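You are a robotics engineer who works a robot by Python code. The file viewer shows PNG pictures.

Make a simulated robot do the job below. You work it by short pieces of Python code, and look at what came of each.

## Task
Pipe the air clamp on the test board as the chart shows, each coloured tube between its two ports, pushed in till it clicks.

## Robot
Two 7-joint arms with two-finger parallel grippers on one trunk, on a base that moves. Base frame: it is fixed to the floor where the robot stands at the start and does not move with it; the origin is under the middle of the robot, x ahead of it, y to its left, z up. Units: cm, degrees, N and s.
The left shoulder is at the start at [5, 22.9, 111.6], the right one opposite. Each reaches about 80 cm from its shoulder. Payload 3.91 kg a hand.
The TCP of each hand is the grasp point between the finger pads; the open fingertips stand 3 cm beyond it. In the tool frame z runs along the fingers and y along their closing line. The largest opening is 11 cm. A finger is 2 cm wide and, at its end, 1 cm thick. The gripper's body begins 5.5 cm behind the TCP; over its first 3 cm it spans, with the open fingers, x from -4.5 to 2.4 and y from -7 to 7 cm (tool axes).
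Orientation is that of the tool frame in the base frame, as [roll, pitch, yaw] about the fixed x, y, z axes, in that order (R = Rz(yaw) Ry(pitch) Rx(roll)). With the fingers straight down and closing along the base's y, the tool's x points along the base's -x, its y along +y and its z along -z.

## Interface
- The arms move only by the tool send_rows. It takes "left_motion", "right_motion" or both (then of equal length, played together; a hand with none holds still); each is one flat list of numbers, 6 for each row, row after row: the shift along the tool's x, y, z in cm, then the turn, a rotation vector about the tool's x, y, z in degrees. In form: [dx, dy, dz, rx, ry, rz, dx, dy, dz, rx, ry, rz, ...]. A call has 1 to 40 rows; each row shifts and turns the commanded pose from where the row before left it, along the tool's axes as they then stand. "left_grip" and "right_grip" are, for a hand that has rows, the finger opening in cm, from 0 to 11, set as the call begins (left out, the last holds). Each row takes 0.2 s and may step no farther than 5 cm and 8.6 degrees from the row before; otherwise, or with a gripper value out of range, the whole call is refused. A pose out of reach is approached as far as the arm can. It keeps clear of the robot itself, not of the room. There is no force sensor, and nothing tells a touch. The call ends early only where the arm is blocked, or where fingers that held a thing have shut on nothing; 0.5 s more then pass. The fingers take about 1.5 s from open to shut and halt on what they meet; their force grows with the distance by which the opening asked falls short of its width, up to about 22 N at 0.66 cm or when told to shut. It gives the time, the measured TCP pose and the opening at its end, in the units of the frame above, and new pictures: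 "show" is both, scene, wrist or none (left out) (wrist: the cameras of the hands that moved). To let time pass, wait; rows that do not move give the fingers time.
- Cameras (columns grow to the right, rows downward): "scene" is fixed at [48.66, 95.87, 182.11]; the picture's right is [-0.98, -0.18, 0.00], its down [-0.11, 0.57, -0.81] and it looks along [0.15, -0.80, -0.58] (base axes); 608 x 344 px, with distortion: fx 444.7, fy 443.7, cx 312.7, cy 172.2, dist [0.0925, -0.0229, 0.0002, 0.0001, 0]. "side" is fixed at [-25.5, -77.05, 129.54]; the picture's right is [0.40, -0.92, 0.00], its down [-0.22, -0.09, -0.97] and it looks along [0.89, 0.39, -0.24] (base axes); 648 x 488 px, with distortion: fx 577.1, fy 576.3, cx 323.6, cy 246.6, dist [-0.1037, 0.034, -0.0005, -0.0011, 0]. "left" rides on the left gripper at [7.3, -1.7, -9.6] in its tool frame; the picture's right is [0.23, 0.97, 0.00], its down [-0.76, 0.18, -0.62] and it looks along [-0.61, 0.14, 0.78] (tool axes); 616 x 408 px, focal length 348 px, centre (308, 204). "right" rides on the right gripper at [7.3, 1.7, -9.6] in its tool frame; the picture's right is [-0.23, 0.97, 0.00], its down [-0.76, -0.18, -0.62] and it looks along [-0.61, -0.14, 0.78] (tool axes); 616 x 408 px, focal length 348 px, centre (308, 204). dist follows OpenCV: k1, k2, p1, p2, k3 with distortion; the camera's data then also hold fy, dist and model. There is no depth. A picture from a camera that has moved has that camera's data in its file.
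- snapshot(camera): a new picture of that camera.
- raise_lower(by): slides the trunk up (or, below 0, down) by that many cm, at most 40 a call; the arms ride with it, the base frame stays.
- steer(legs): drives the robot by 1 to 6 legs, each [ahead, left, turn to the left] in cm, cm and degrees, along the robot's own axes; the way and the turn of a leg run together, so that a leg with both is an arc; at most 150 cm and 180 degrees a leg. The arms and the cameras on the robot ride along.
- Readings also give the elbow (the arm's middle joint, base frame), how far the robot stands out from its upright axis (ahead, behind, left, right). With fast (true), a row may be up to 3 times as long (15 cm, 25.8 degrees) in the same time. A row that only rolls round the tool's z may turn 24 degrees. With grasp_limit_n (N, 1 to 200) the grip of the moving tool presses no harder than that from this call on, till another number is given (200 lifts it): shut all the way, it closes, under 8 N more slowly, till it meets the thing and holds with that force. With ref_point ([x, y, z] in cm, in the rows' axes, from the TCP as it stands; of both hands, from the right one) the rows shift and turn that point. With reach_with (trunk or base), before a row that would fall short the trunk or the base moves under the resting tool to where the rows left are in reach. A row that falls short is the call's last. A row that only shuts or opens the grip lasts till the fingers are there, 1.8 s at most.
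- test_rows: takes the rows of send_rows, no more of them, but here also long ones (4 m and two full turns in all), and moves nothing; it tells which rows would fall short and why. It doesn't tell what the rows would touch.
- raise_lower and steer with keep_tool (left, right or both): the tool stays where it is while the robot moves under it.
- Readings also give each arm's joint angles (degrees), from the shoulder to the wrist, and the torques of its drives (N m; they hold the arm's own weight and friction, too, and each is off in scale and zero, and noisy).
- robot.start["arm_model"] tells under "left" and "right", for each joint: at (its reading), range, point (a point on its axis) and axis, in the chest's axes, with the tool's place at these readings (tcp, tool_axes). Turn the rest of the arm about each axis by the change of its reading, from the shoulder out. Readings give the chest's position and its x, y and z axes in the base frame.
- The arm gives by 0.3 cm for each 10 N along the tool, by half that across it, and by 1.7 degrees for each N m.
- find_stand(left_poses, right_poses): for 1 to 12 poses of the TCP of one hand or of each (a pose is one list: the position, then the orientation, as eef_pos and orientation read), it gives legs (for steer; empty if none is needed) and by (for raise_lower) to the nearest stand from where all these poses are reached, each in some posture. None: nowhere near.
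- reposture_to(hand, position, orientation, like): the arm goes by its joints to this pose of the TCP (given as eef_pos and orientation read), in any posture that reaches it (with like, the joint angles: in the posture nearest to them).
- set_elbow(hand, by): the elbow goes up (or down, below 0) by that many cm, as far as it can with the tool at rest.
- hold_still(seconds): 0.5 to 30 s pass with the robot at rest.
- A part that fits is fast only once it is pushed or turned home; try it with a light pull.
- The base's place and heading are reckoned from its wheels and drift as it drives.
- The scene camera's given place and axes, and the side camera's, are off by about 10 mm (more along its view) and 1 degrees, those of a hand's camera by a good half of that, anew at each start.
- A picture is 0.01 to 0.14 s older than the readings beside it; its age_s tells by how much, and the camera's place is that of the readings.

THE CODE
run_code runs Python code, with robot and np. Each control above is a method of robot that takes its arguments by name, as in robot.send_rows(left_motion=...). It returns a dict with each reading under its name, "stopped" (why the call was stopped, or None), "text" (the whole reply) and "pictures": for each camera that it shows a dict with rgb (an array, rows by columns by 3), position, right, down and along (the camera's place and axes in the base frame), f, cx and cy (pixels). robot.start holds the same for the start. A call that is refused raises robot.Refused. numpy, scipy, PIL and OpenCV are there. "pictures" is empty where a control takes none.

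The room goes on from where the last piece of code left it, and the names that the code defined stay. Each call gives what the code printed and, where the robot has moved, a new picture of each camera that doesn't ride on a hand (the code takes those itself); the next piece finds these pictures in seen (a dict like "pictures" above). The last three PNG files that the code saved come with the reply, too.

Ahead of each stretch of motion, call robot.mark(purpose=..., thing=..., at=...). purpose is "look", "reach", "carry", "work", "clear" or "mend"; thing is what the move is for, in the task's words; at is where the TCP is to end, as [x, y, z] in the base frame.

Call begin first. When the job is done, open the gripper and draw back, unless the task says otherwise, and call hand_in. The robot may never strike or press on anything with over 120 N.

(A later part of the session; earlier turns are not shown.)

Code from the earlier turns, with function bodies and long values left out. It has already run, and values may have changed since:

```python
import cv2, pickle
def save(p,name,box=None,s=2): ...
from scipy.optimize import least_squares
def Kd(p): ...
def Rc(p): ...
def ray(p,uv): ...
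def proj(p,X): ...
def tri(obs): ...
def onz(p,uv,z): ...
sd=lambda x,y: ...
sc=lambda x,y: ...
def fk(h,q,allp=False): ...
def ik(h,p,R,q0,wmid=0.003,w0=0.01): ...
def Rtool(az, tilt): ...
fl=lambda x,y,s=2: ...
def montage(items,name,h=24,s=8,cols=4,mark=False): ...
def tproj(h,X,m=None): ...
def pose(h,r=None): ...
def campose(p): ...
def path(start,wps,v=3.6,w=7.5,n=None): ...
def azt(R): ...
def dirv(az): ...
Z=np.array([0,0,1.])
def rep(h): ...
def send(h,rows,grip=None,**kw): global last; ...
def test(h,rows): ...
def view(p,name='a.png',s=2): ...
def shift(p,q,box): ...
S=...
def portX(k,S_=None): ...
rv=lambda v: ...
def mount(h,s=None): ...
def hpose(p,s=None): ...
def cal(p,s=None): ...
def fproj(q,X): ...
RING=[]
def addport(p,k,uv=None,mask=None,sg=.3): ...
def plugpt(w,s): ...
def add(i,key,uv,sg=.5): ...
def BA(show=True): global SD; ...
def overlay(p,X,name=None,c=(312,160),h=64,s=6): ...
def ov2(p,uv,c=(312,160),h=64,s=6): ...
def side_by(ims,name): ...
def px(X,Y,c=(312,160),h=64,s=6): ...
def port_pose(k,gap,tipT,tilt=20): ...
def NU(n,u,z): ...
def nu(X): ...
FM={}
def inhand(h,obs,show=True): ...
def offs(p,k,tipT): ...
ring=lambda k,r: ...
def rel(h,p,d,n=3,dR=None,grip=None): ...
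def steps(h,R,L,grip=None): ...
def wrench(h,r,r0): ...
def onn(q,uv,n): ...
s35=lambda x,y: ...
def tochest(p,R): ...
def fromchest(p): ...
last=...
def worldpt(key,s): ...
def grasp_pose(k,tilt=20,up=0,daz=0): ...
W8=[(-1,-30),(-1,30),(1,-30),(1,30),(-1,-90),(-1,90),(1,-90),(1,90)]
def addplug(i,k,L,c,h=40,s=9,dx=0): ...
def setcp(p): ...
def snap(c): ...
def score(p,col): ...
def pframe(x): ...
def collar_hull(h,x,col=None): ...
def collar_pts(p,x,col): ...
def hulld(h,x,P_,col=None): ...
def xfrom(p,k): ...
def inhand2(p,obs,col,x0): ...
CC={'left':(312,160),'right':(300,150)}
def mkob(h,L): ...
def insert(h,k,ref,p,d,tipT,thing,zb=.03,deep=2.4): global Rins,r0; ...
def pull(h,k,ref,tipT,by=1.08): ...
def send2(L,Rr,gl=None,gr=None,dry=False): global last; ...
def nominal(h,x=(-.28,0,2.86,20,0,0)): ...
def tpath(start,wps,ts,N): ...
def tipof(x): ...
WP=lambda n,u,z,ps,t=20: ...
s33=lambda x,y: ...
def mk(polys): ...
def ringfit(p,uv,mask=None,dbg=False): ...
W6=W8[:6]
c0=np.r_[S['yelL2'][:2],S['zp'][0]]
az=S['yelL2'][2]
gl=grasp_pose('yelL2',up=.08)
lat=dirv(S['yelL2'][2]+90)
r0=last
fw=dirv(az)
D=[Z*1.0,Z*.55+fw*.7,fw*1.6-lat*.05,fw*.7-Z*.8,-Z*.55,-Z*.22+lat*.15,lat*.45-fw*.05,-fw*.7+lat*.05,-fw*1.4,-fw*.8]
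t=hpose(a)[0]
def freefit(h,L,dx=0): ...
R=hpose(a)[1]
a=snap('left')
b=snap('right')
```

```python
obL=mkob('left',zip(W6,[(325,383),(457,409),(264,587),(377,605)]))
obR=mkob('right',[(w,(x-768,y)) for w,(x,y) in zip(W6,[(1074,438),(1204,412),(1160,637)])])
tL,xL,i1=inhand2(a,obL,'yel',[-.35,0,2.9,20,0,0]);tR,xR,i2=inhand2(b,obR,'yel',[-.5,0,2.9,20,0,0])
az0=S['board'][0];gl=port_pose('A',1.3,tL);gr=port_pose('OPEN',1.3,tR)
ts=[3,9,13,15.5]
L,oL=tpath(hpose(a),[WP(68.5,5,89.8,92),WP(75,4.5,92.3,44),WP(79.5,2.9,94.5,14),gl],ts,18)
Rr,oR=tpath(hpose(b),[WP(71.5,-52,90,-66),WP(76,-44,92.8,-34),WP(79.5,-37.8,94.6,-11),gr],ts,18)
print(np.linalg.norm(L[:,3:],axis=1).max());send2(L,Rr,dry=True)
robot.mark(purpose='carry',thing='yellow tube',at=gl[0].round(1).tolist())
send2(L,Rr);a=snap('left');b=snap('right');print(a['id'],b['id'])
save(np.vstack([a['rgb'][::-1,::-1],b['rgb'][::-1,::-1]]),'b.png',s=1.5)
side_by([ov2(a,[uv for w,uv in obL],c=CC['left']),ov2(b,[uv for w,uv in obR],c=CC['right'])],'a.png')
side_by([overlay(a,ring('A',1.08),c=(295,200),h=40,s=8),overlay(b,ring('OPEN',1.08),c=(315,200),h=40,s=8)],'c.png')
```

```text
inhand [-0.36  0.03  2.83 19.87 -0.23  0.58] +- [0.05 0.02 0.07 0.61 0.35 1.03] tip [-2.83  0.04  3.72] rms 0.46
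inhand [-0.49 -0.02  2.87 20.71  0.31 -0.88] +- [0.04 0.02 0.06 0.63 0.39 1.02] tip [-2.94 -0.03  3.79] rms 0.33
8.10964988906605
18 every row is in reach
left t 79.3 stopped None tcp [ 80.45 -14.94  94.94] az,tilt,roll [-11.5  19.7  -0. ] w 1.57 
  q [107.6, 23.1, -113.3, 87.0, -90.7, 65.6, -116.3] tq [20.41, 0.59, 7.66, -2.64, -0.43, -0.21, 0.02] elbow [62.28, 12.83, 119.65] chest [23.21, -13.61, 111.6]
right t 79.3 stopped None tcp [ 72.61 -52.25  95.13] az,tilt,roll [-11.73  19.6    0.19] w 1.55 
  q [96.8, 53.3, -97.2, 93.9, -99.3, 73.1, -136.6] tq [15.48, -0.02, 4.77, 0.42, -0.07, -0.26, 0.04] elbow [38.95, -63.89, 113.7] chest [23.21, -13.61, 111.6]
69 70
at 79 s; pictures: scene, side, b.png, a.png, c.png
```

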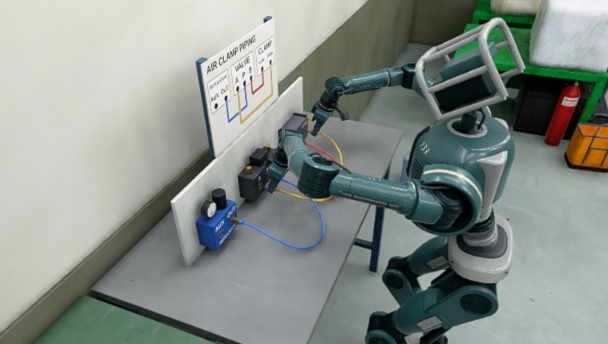

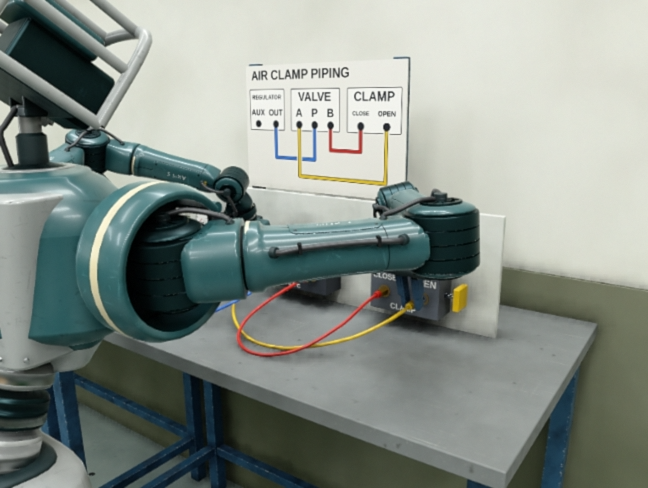

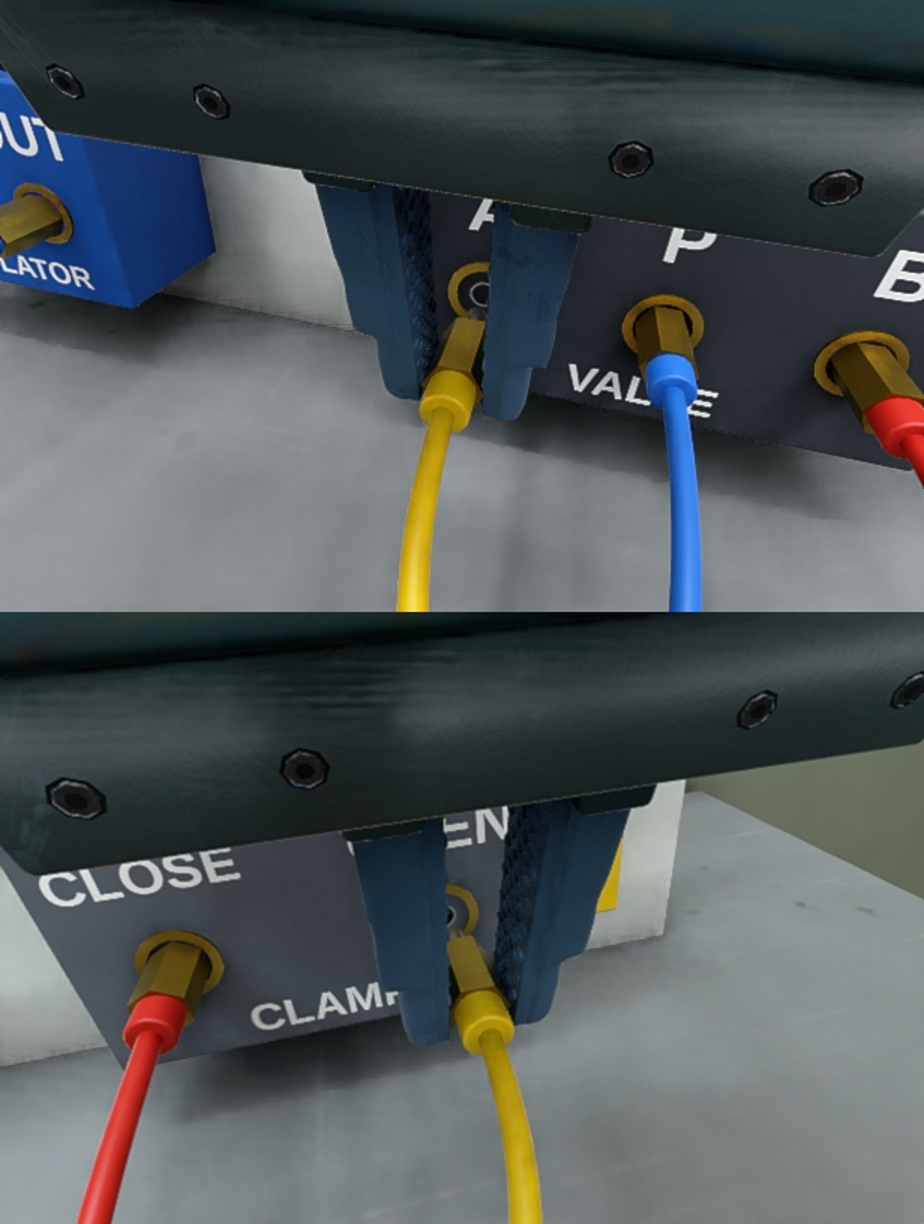

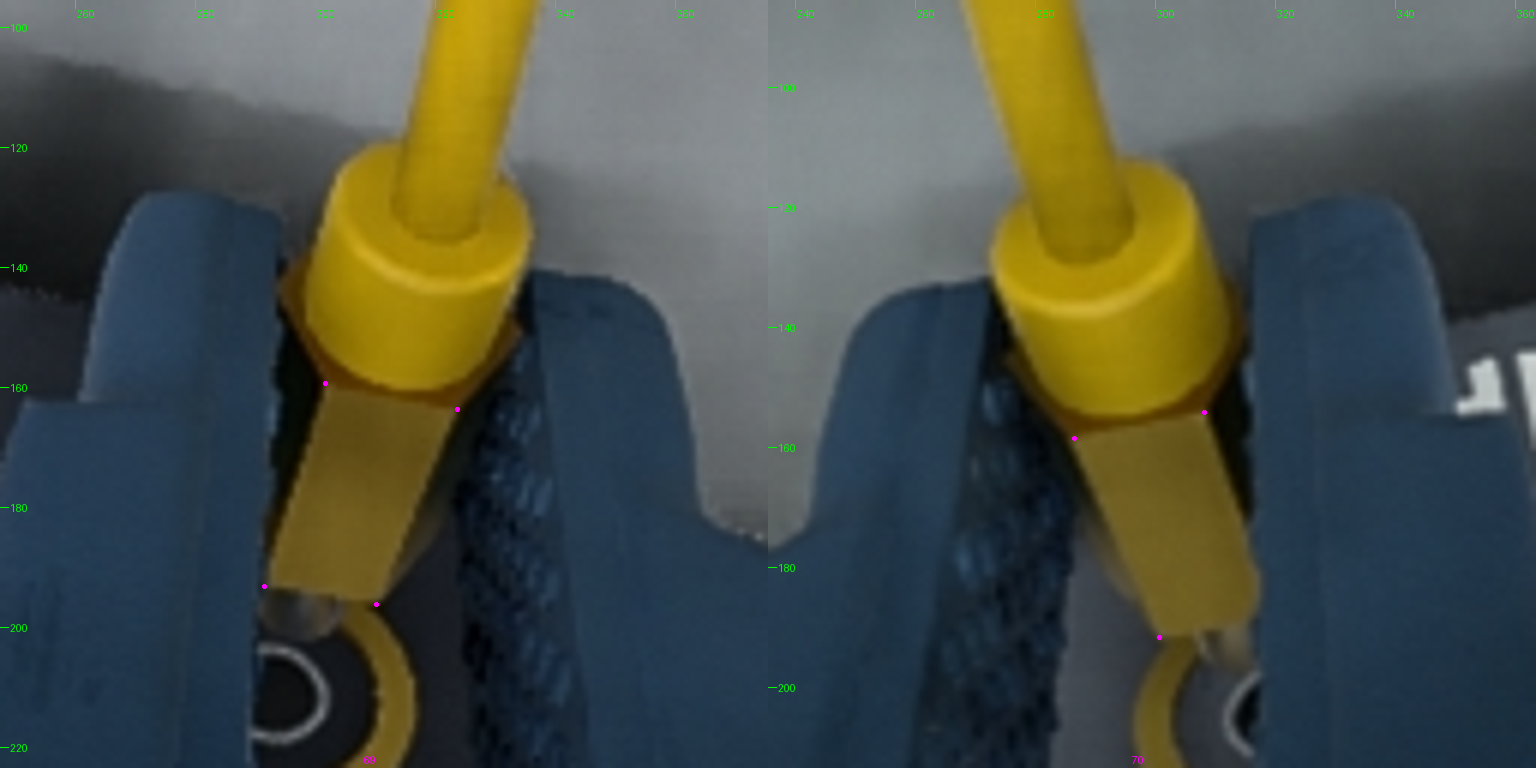

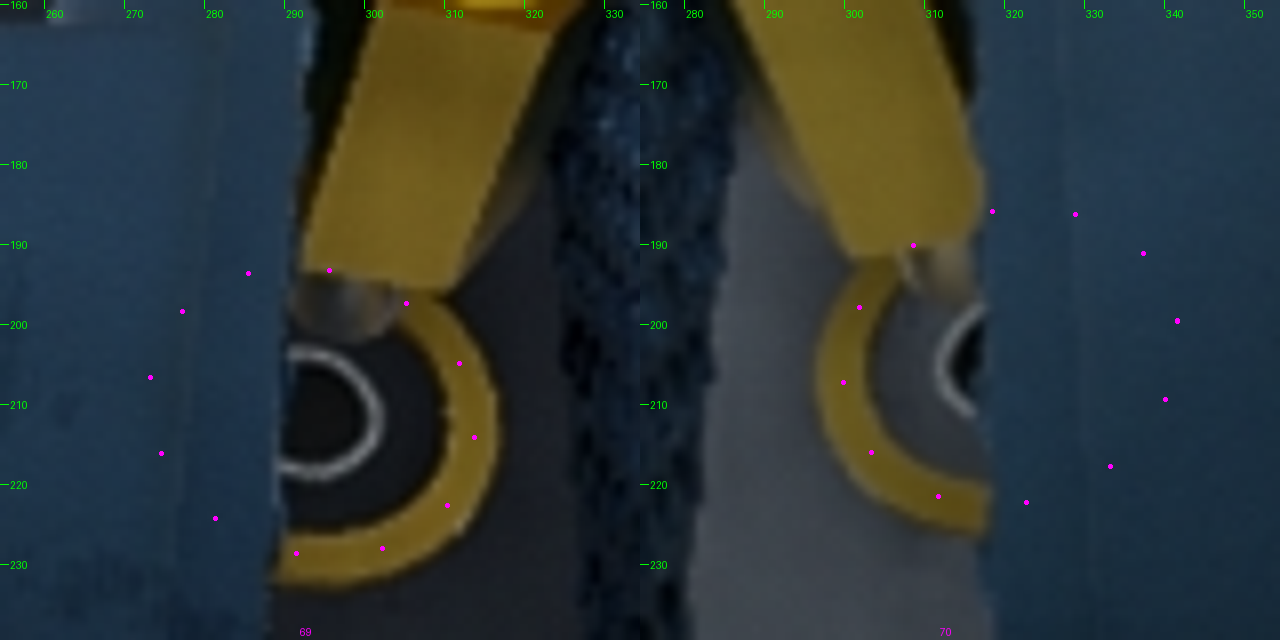

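```python
PLUGGED={'B','CLOSE','P','OUT'}
_addport=addport
def addport(p,k,uv=None,mask=None,sg=.3):
    if k in PLUGGED:
        X=np.array(ring(k,.92));h=cv2.convexHull(np.round(fproj(cal(p),np.vstack([X,X-dirv(S['board'][0])*3.3]))).astype(np.int32))
        m=mask.astype(np.uint8);cv2.fillPoly(m,[h],0);_addport(p,k,uv,m>0,.45);RING.pop()
    else:_addport(p,k,uv,mask,sg)
addport(a,'A',None,FM['leftp'],sg=.25);RING.pop()
for k in('P','B','OUT'):addport(a,k,None,FM['left'])
addport(b,'OPEN',None,FM['rightp']&mk([[(295,180),(320,180),(320,200),(308,198),(298,193)]]),sg=.3);RING.pop();addport(b,'CLOSE',None,FM['right'])
BA(['board','e69','e70'])
obL=mkob('left',zip(W6,[(325,385),(456,409),(266,587),(377,603),(277,284),(525,332)]))
obR=mkob('right',[(w,(xy[0]-768,xy[1])) for w,xy in zip(W6,[(1075,439),(1205,413),(1159,638),None,(1003,362)]) if xy])
tL,xL,i1=inhand2(a,obL,'yel',xL);tR,xR,i2=inhand2(b,obR,'yel',xR)
dL=offs(a,'A',tL);dR=offs(b,'OPEN',tR)
```

```text
69 A [293.74 210.48] [293.33 210.4 ] 1.091
69 P [175.   188.38] [174.1  188.82] 1.08
69 B [ 43.17 163.84] [ 42.09 164.49] 1.076
69 OUT [585.03 264.7 ] [586.21 264.8 ] 1.087
70 OPEN [320.6  203.52] [320.8  203.84] 1.092
70 CLOSE [495.43 171.49] [495.3  172.31] 1.076
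board [-11.97, 86.908, 92.42] +- [0.06 0.05 0.06]
e69 [0.035, 0.007, -0.029, 0.031, -0.006, -0.041] +- [0.04 0.03 0.03 0.06 0.08 0.07]
e70 [-0.031, 0.007, -0.002, -0.015, 0.004, 0.012] +- [0.05 0.04 0.04 0.08 0.08 0.08]
rms 0.4658831105589099 []
inhand [-0.4   0.03  2.89 19.99 -0.54 -0.35] +- [0.04 0.01 0.07 0.59 0.33 0.82] tip [-2.86  0.05  3.79] rms 0.55
inhand [-0.54 -0.03  2.93 20.44  0.56 -0.43] +- [0.04 0.02 0.06 0.62 0.39 0.86] tip [-2.99 -0.05  3.84] rms 0.39
port - tip (n,u,z) [1.11 0.04 0.13] hand [-11.59  19.68   0.03] tcp [ 80.48 -14.91  94.9 ]
port - tip (n,u,z) [1.06 0.08 0.06] hand [-11.66  19.66   0.25] tcp [ 72.49 -52.18  94.97]
at 79 s; pictures: none, as the robot has not moved
```

```python
a=insert('left','A','P',a,dL,tL,'yellow tube into valve port A',zb=.04,deep=2.45)
side_by([ov2(a,[uv for w,uv in obL],c=CC['left']),overlay(a,ring('A',1.08),c=(310,170))],'a.png')
```

```text
left t 80.5 stopped None tcp [ 81.96 -15.27  95.07] az,tilt,roll [-11.5  19.6  -0. ] w 1.57 
  q [106.4, 21.5, -112.6, 82.0, -89.6, 65.8, -119.7] tq [19.99, -0.24, 8.69, -4.46, -0.77, -0.73, 0.02] elbow [62.26, 12.09, 119.28] chest [23.17, -13.6, 111.61]
F [ 3.76 -1.51 -0.08]
71 P [171.63 167.09] [169.73 168.51] 1.064
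rms 0.4654147595442341 []
port - tip (n,u,z) [-0.45 -0.02  0.06] hand [-11.52  19.55   0.06] tcp [ 82.02 -15.19  94.98]
left t 81.8 stopped None tcp [ 83.11 -15.4   94.98] az,tilt,roll [-11.77  18.9    0.09] w 1.57 
  q [105.2, 19.9, -111.9, 77.3, -88.0, 66.6, -123.4] tq [23.69, 0.34, 9.35, -9.56, -3.07, -3.19, -0.12] elbow [62.47, 11.25, 118.78] chest [23.02, -13.51, 111.67]
F [23.37 -4.92 -0.91]
72 P [166.66 152.87] [166.69 153.64] 1.073
rms 0.4642102793261078 []
port - tip (n,u,z) [-1.55 -0.03  0.08] hand [-11.83  18.8    0.14] tcp [ 83.14 -15.39  95.01]
at 82 s; pictures: scene, side, a.png
```

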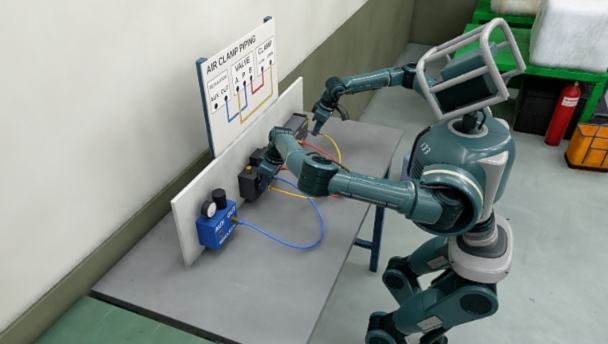

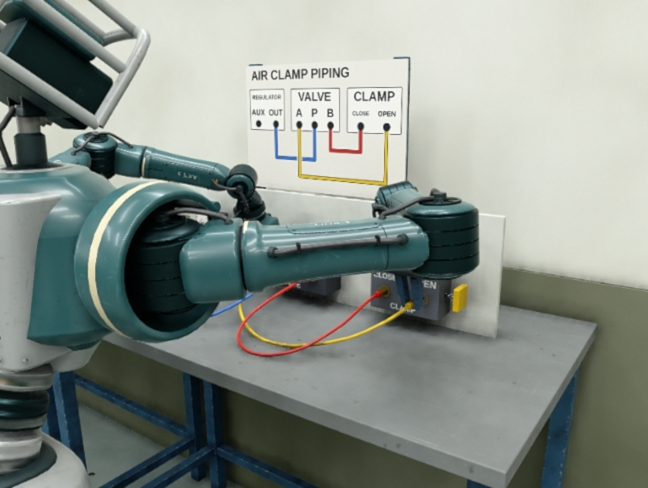

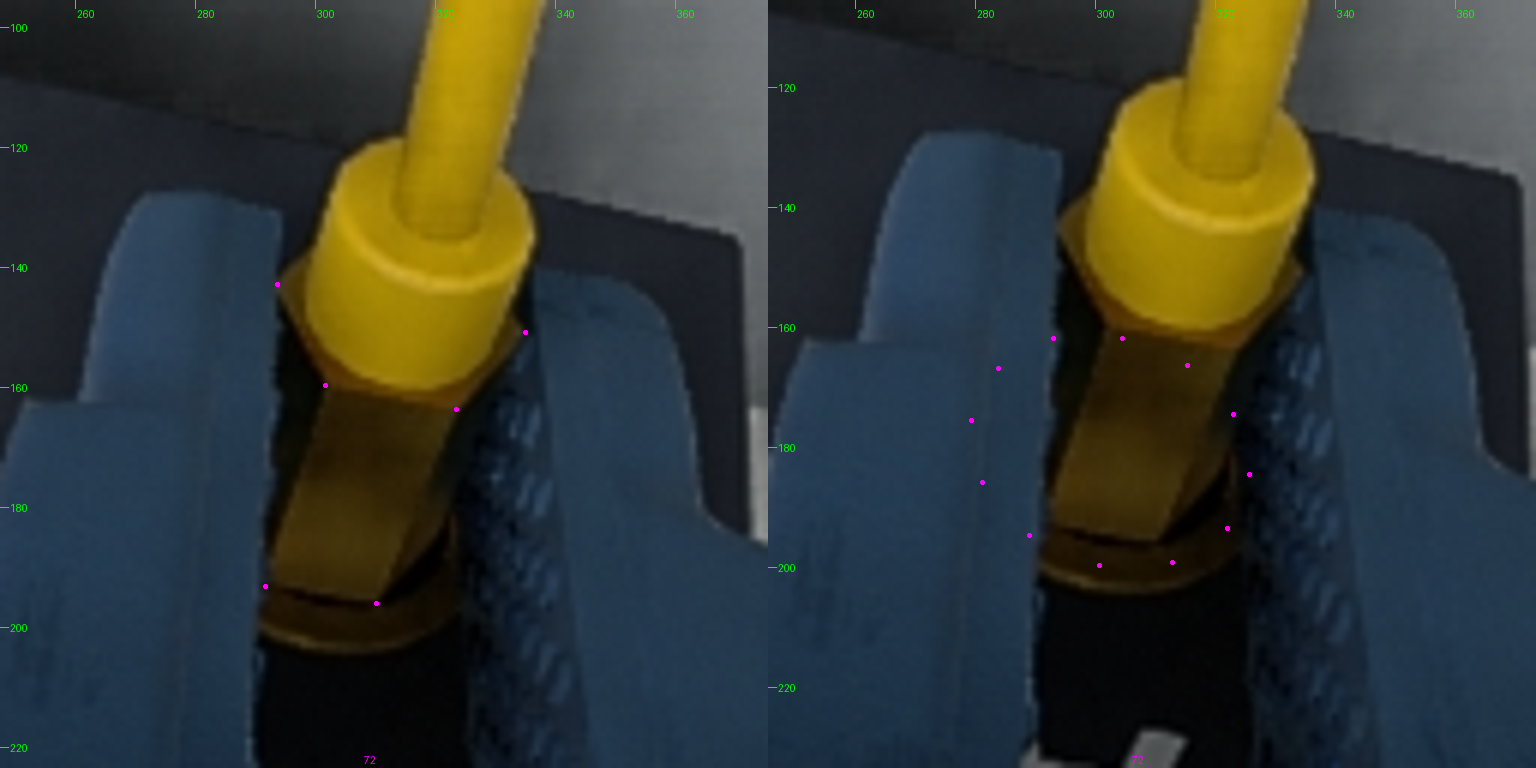

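```python
a0=a;a=pull('left','A','P',tL,by=1.15);d=offs(a,'A',tL)
side_by([ov2(a0,[uv for w,uv in obL],c=CC['left'],s=4),ov2(a,[uv for w,uv in obL],c=CC['left'],s=4)],'a.png')
if d[0]<-1.47:
    PLUGGED.add('A');st=hpose(a);g=(st[0]+NU(-15,3,12),st[1])
    robot.mark(purpose='clear',thing='yellow tube',at=g[0].round(1).tolist())
    send('left',np.vstack([np.zeros(6),path(st,[(st[0]+NU(-2.5,0,3.8),st[1]),g])]),grip=4.0)
    b=snap('right')
    addport(b,'OPEN',None,FM['rightp']&mk([[(295,180),(320,180),(320,200),(308,198),(298,193)]]),sg=.3);RING.pop();addport(b,'CLOSE',None,FM['right']);BA([]);dR=offs(b,'OPEN',tR)
    side_by([ov2(b,[uv for w,uv in obR],c=CC['right']),overlay(b,ring('OPEN',1.08),c=(310,190))],'b.png')
```

```text
left t 82.5 stopped None tcp [ 83.12 -15.37  95.04] az,tilt,roll [-11.93  20.1   -0.09] w 1.57 
  q [105.7, 20.8, -112.2, 79.7, -89.8, 65.6, -121.3] tq [20.07, -0.59, 8.11, -0.2, 0.57, -0.17, 0.05] elbow [62.56, 11.58, 119.0] chest [23.36, -13.65, 111.76]
F [-5.6  -2.5   0.31]
73 P [167.61 151.79] [166.47 153.6 ] 1.077
rms 0.46338161872235883 []
port - tip (n,u,z) [-1.54 -0.04  0.05] hand [-11.88  20.07  -0.1 ] tcp [ 83.08 -15.36  94.96]
port - tip (n,u,z) [-1.54 -0.04  0.05] hand [-11.88  20.07  -0.1 ] tcp [ 83.08 -15.36  94.96]
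left t 85.2 stopped None tcp [ 68.8   -9.52 107.23] az,tilt,roll [-11.73  20.2   -0.09] w 3.94 
  q [126.0, 38.1, -105.7, 114.1, -80.8, 79.4, -107.4] tq [14.42, -1.15, 7.51, -4.72, -0.32, -0.05, -0.08] elbow [56.33, 21.37, 126.03] chest [23.23, -13.65, 111.63]
74 OPEN [321.53 204.81] [321.07 204.02] 1.088
74 CLOSE [495.8  172.82] [495.64 172.46] 1.082
rms 0.4630642571075132 []
port - tip (n,u,z) [1.07 0.09 0.08] hand [-11.65  19.71   0.33] tcp [ 72.47 -52.2   94.96]
at 85 s; pictures: scene, side, a.png, b.png
```

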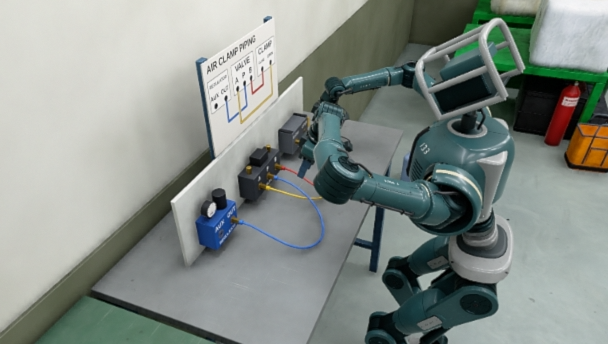

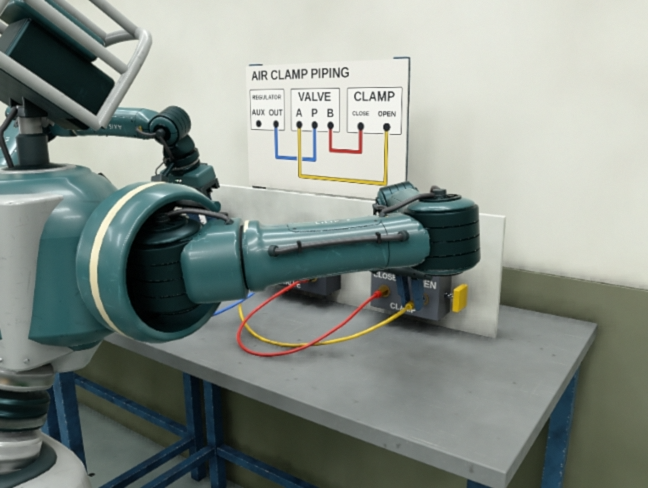

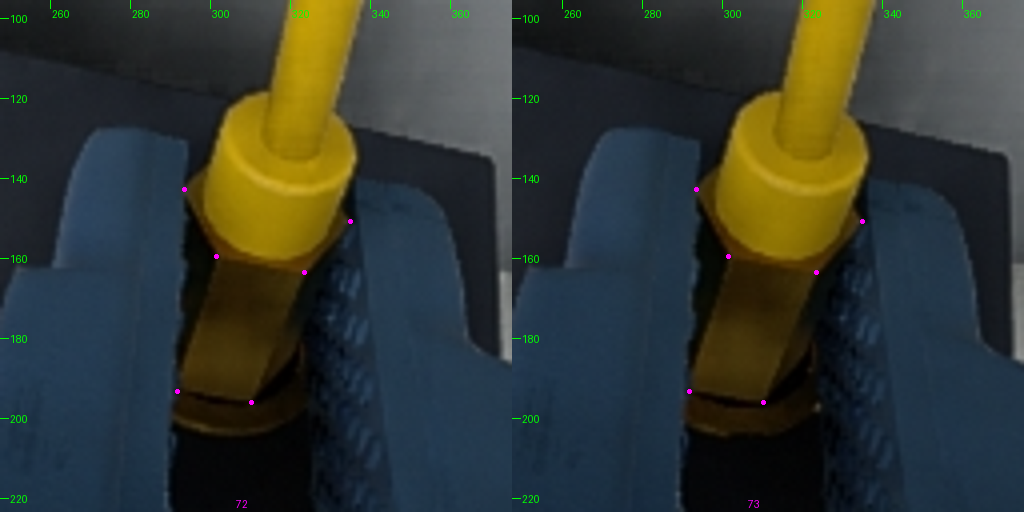

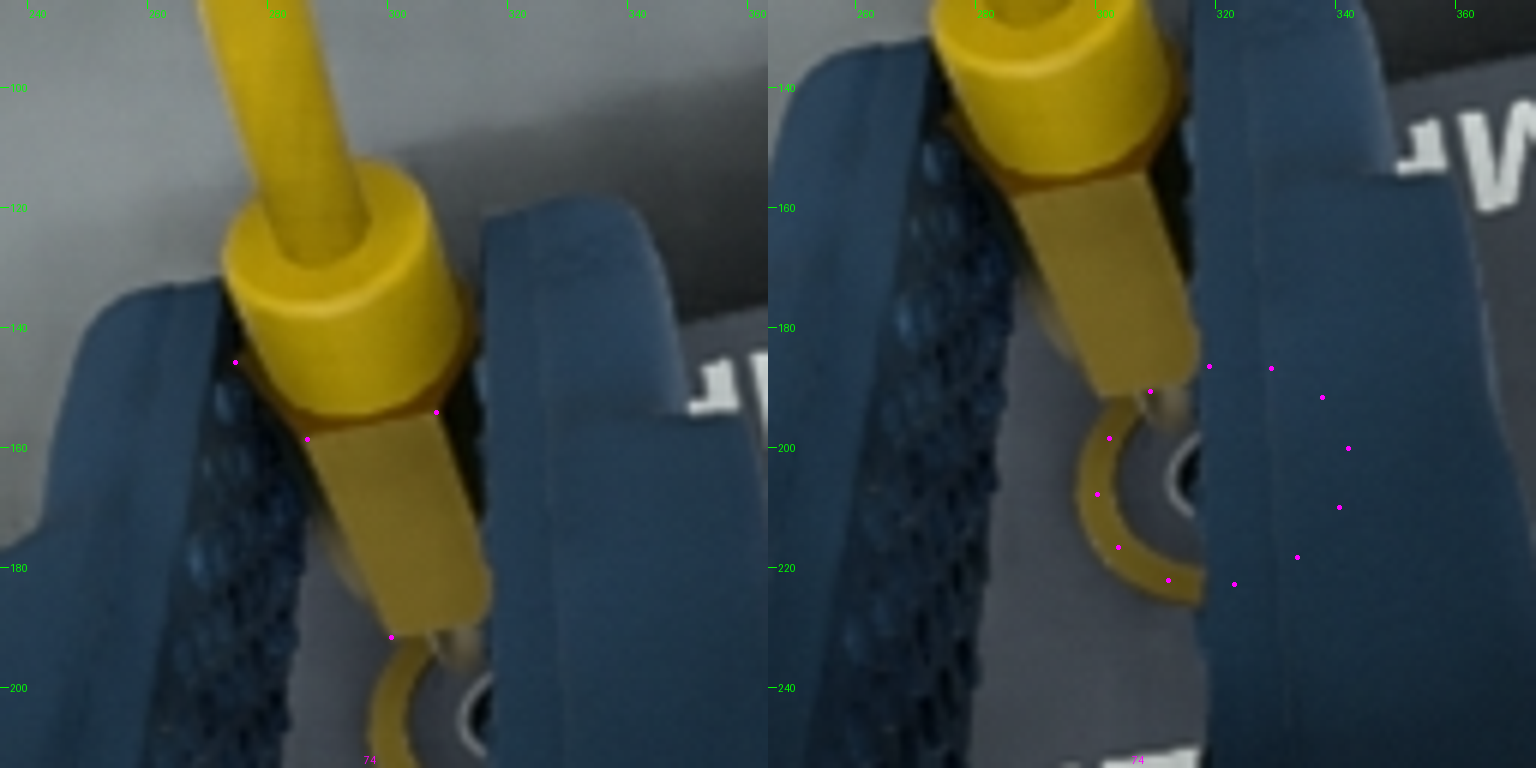

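```python
b=insert('right','OPEN','CLOSE',b,dR-[0,.03,0],tR,'yellow tube into clamp port OPEN',zb=.06,deep=2.45)
side_by([ov2(b,[uv for w,uv in obR],c=CC['right']),overlay(b,ring('OPEN',1.08),c=(310,170))],'a.png')
```

```text
right t 86.3 stopped None tcp [ 73.97 -52.52  94.94] az,tilt,roll [-11.6   19.6    0.28] w 1.55 
  q [97.8, 50.6, -99.0, 89.2, -97.4, 72.0, -138.9] tq [17.07, -0.61, 5.21, -0.89, -0.5, -0.82, 0.02] elbow [40.74, -63.05, 114.49] chest [23.2, -13.63, 111.63]
F [3.94 0.   0.37]
75 CLOSE [503.79 154.55] [503.46 152.7 ] 1.086
rms 0.46254457457809006 []
port - tip (n,u,z) [-0.48  0.05  0.11] hand [-11.62  19.53   0.28] tcp [ 73.99 -52.48  94.94]
right t 87.6 stopped None tcp [ 75.07 -52.71  94.94] az,tilt,roll [-11.84  18.4    0.19] w 1.55 
  q [97.3, 47.9, -98.6, 84.2, -96.0, 72.7, -141.3] tq [20.69, -1.92, 6.47, -3.35, -1.97, -4.13, -0.01] elbow [41.43, -62.55, 114.12] chest [23.02, -13.6, 111.64]
F [24.46  3.33 -2.31]
76 CLOSE [510.22 139.88] [510.86 136.14] 1.081
rms 0.46300214474333046 []
port - tip (n,u,z) [-1.59  0.05  0.18] hand [-11.87  18.41   0.2 ] tcp [ 75.13 -52.69  94.94]
at 88 s; pictures: scene, side, a.png
```

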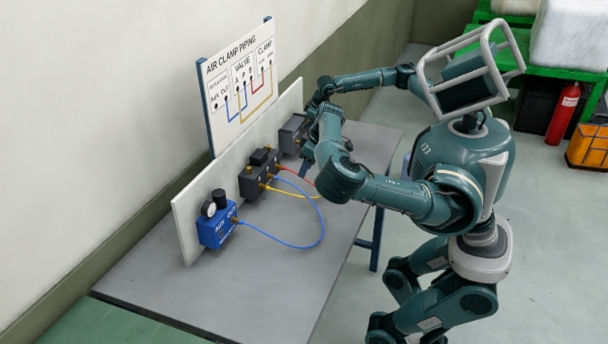

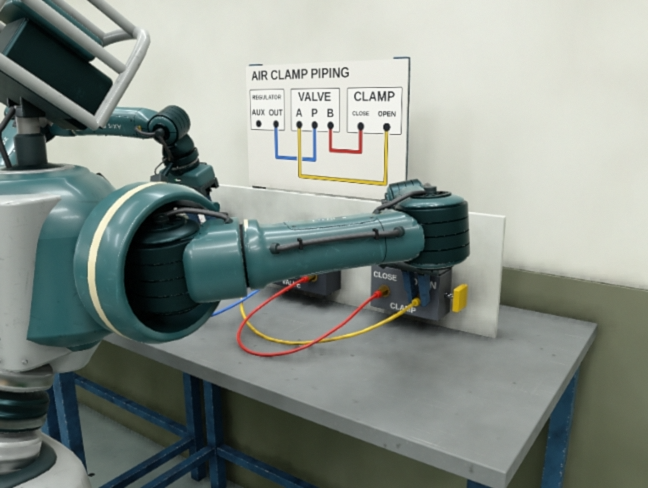

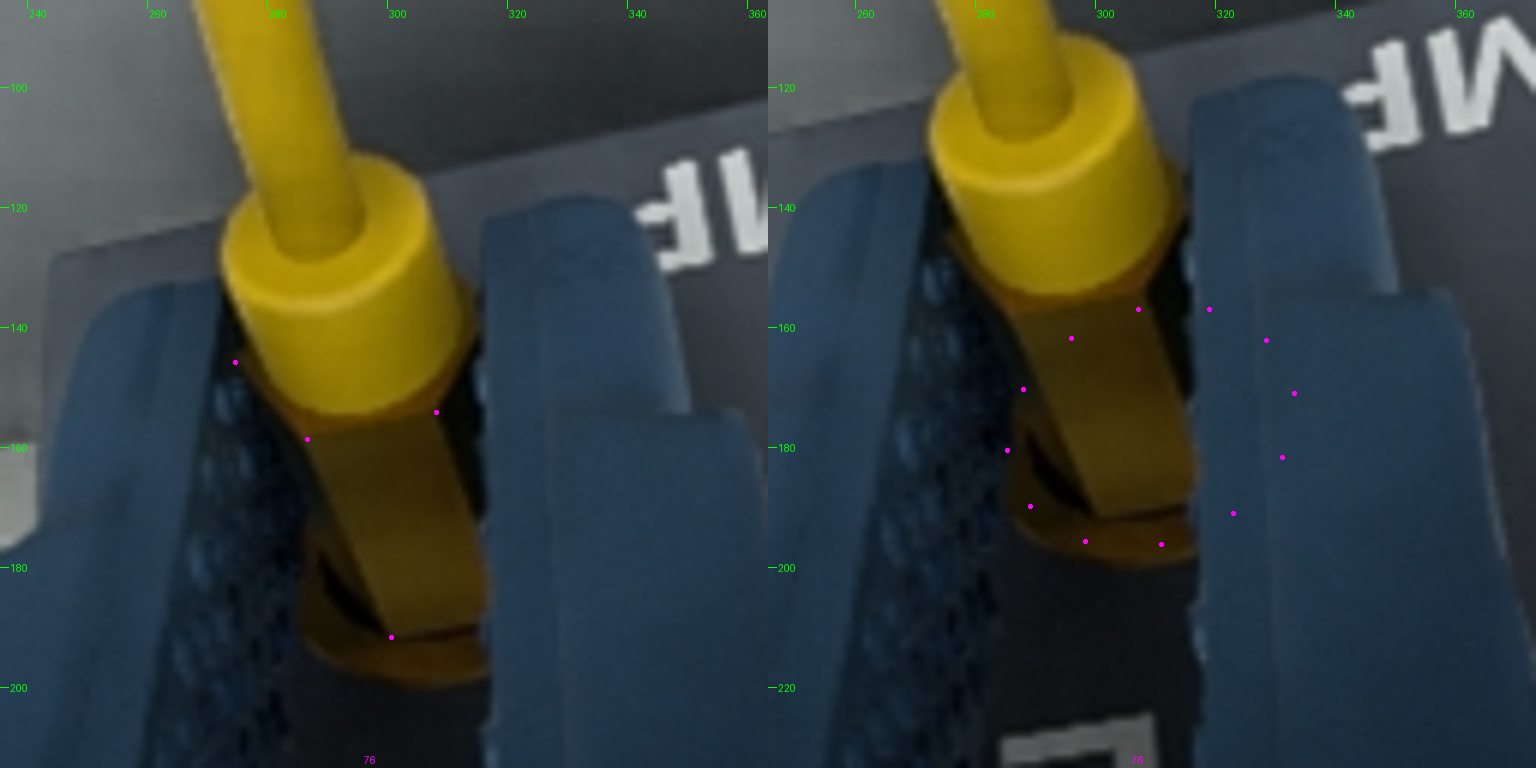

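```python
b0=b;b=pull('right','OPEN','CLOSE',tR,by=1.15);d=offs(b,'OPEN',tR)
side_by([ov2(b0,[uv for w,uv in obR],c=CC['right'],s=4),ov2(b,[uv for w,uv in obR],c=CC['right'],s=4)],'a.png')
if d[0]<-1.47:
    st=hpose(b);g=(st[0]+NU(-15,0,12),st[1])
    robot.mark(purpose='clear',thing='yellow tube',at=g[0].round(1).tolist())
    send('right',np.vstack([np.zeros(6),path(st,[(st[0]+NU(-2.5,0,3.8),st[1]),g])]),grip=4.0)
    a=snap('left');b=snap('right');s2=snap('side');s3=snap('scene')
    save(np.vstack([a['rgb'][::-1,::-1],b['rgb'][::-1,::-1]]),'b.png',s=1.8)
    montage([(s3,fproj(cal(s3),portX(k)),k) for k in('OUT','A','P')]+[(s2,fproj(cal(s2),portX(k)),k) for k in('B','CLOSE','OPEN')],'c.png',h=18,s=10,cols=3)
```

```text
right t 88.3 stopped None tcp [ 75.11 -52.84  94.91] az,tilt,roll [-11.83  19.7    0.19] w 1.55 
  q [97.4, 49.2, -98.6, 86.7, -97.7, 71.7, -139.5] tq [17.49, -0.65, 5.05, 1.82, 0.51, 0.21, 0.0] elbow [40.88, -62.69, 113.99] chest [23.25, -13.66, 111.65]
F [-5.75  1.16  3.6 ]
77 CLOSE [512.16 136.43] [511.25 136.16] 1.08
rms 0.46178390011232034 []
port - tip (n,u,z) [-1.61  0.06  0.16] hand [-11.84  19.72   0.21] tcp [ 75.08 -52.7   94.88]
port - tip (n,u,z) [-1.61  0.06  0.16] hand [-11.84  19.72   0.21] tcp [ 75.08 -52.7   94.88]
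right t 90.9 stopped None tcp [ 60.09 -49.43 107.04] az,tilt,roll [-12.07  20.     0.09] w 3.99 
  q [114.0, 66.8, -91.5, 118.7, -87.6, 91.4, -126.9] tq [10.53, -3.06, 4.12, -1.3, -0.05, -0.12, -0.02] elbow [31.05, -66.54, 117.3] chest [23.25, -13.58, 111.64]
at 91 s; pictures: scene, side, a.png, b.png, c.png
```

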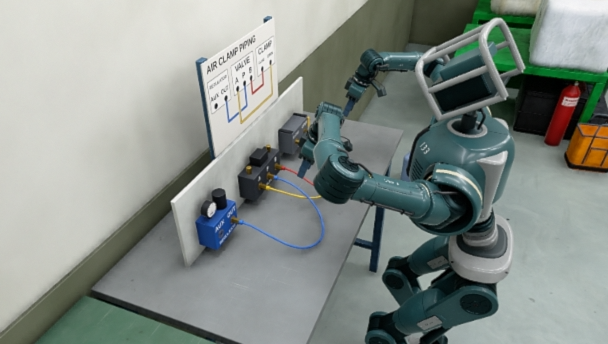

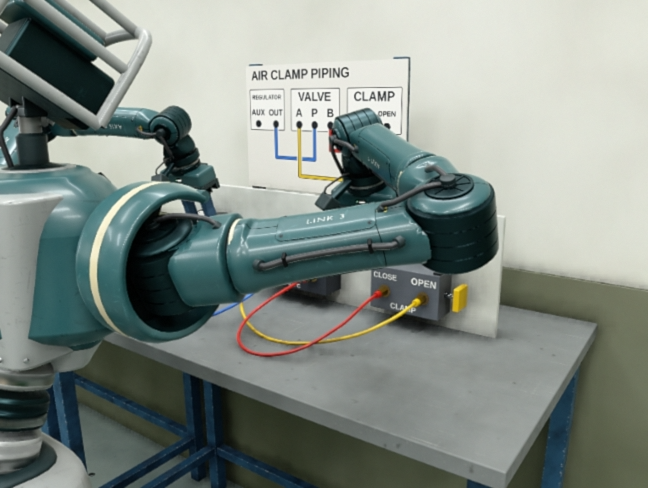

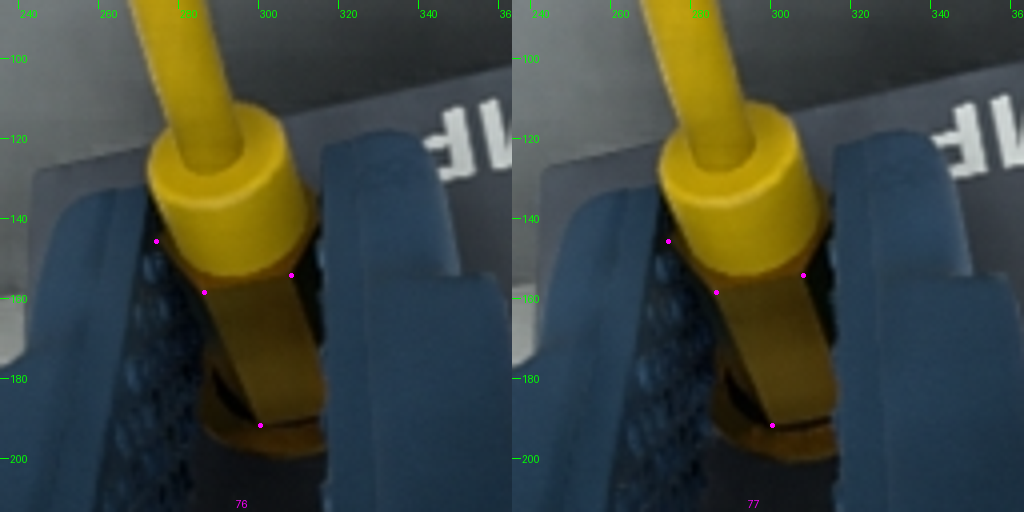

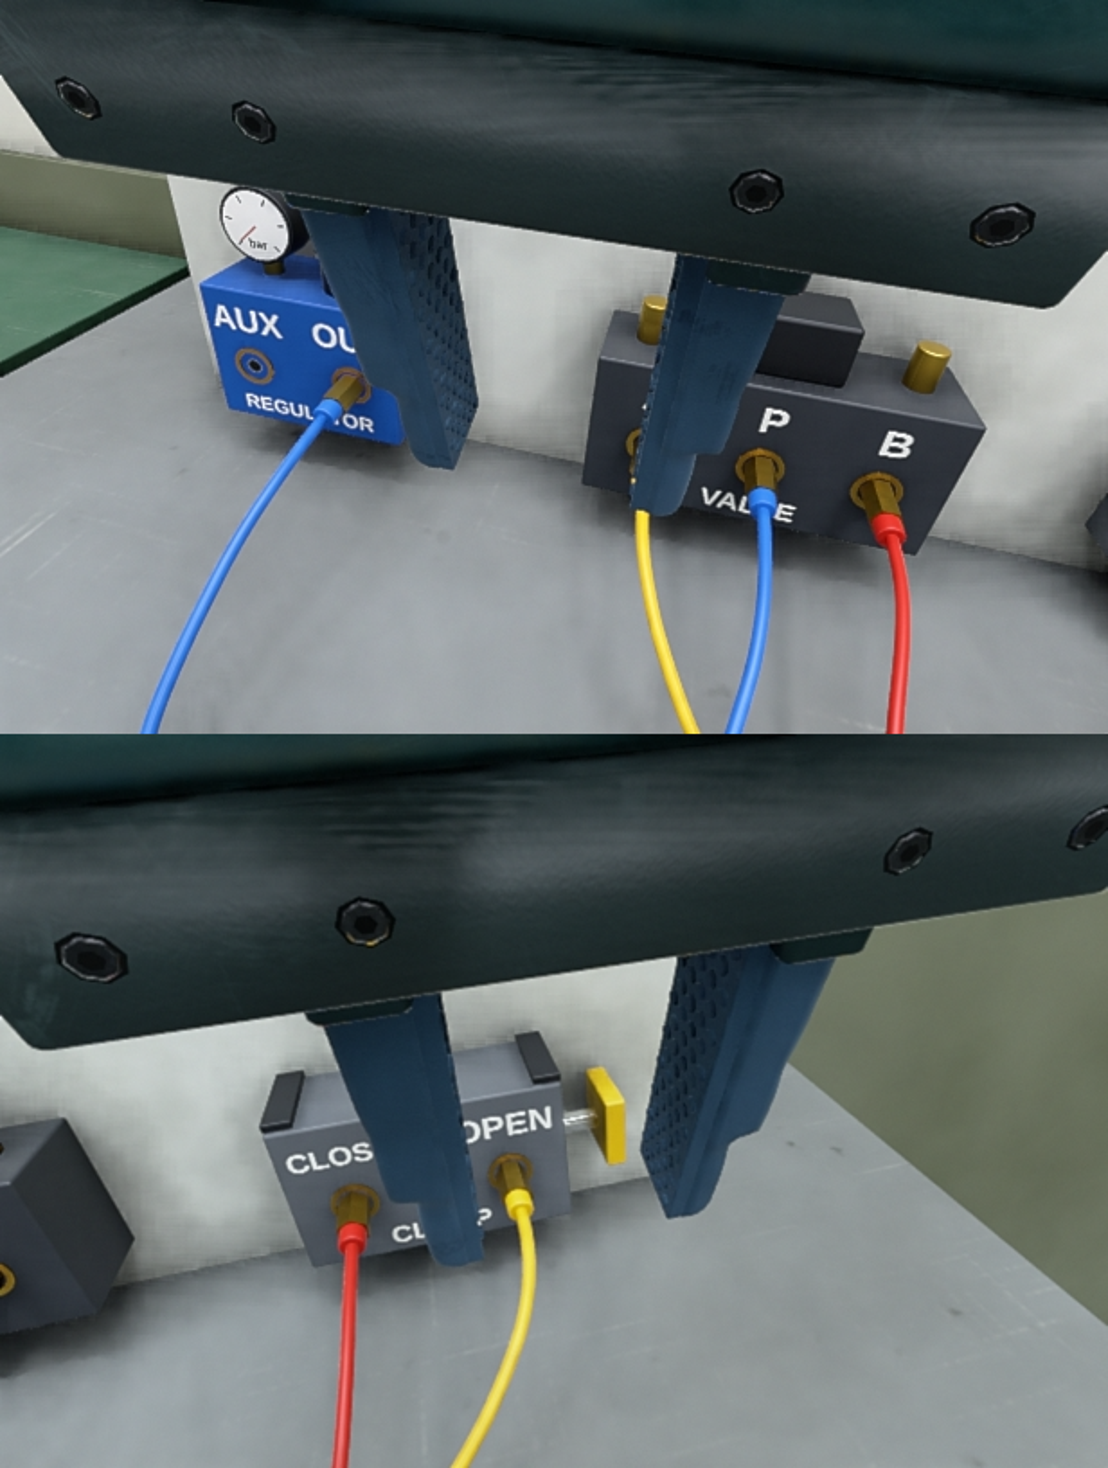

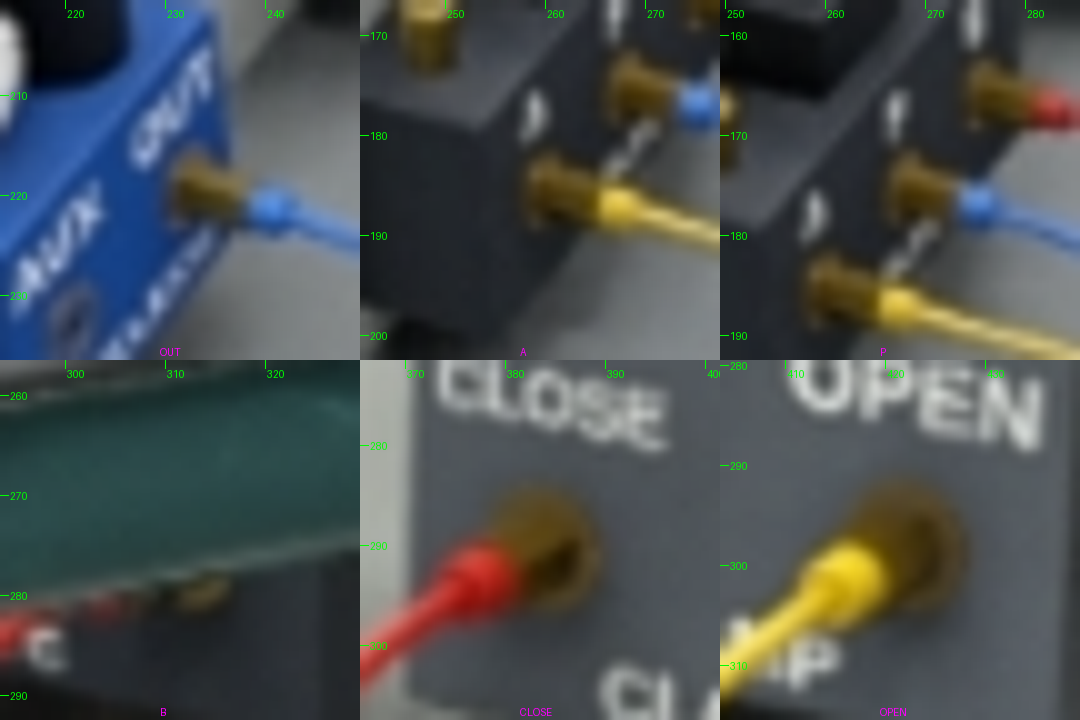

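Request:
hand_in()

```text
Handed in.
```

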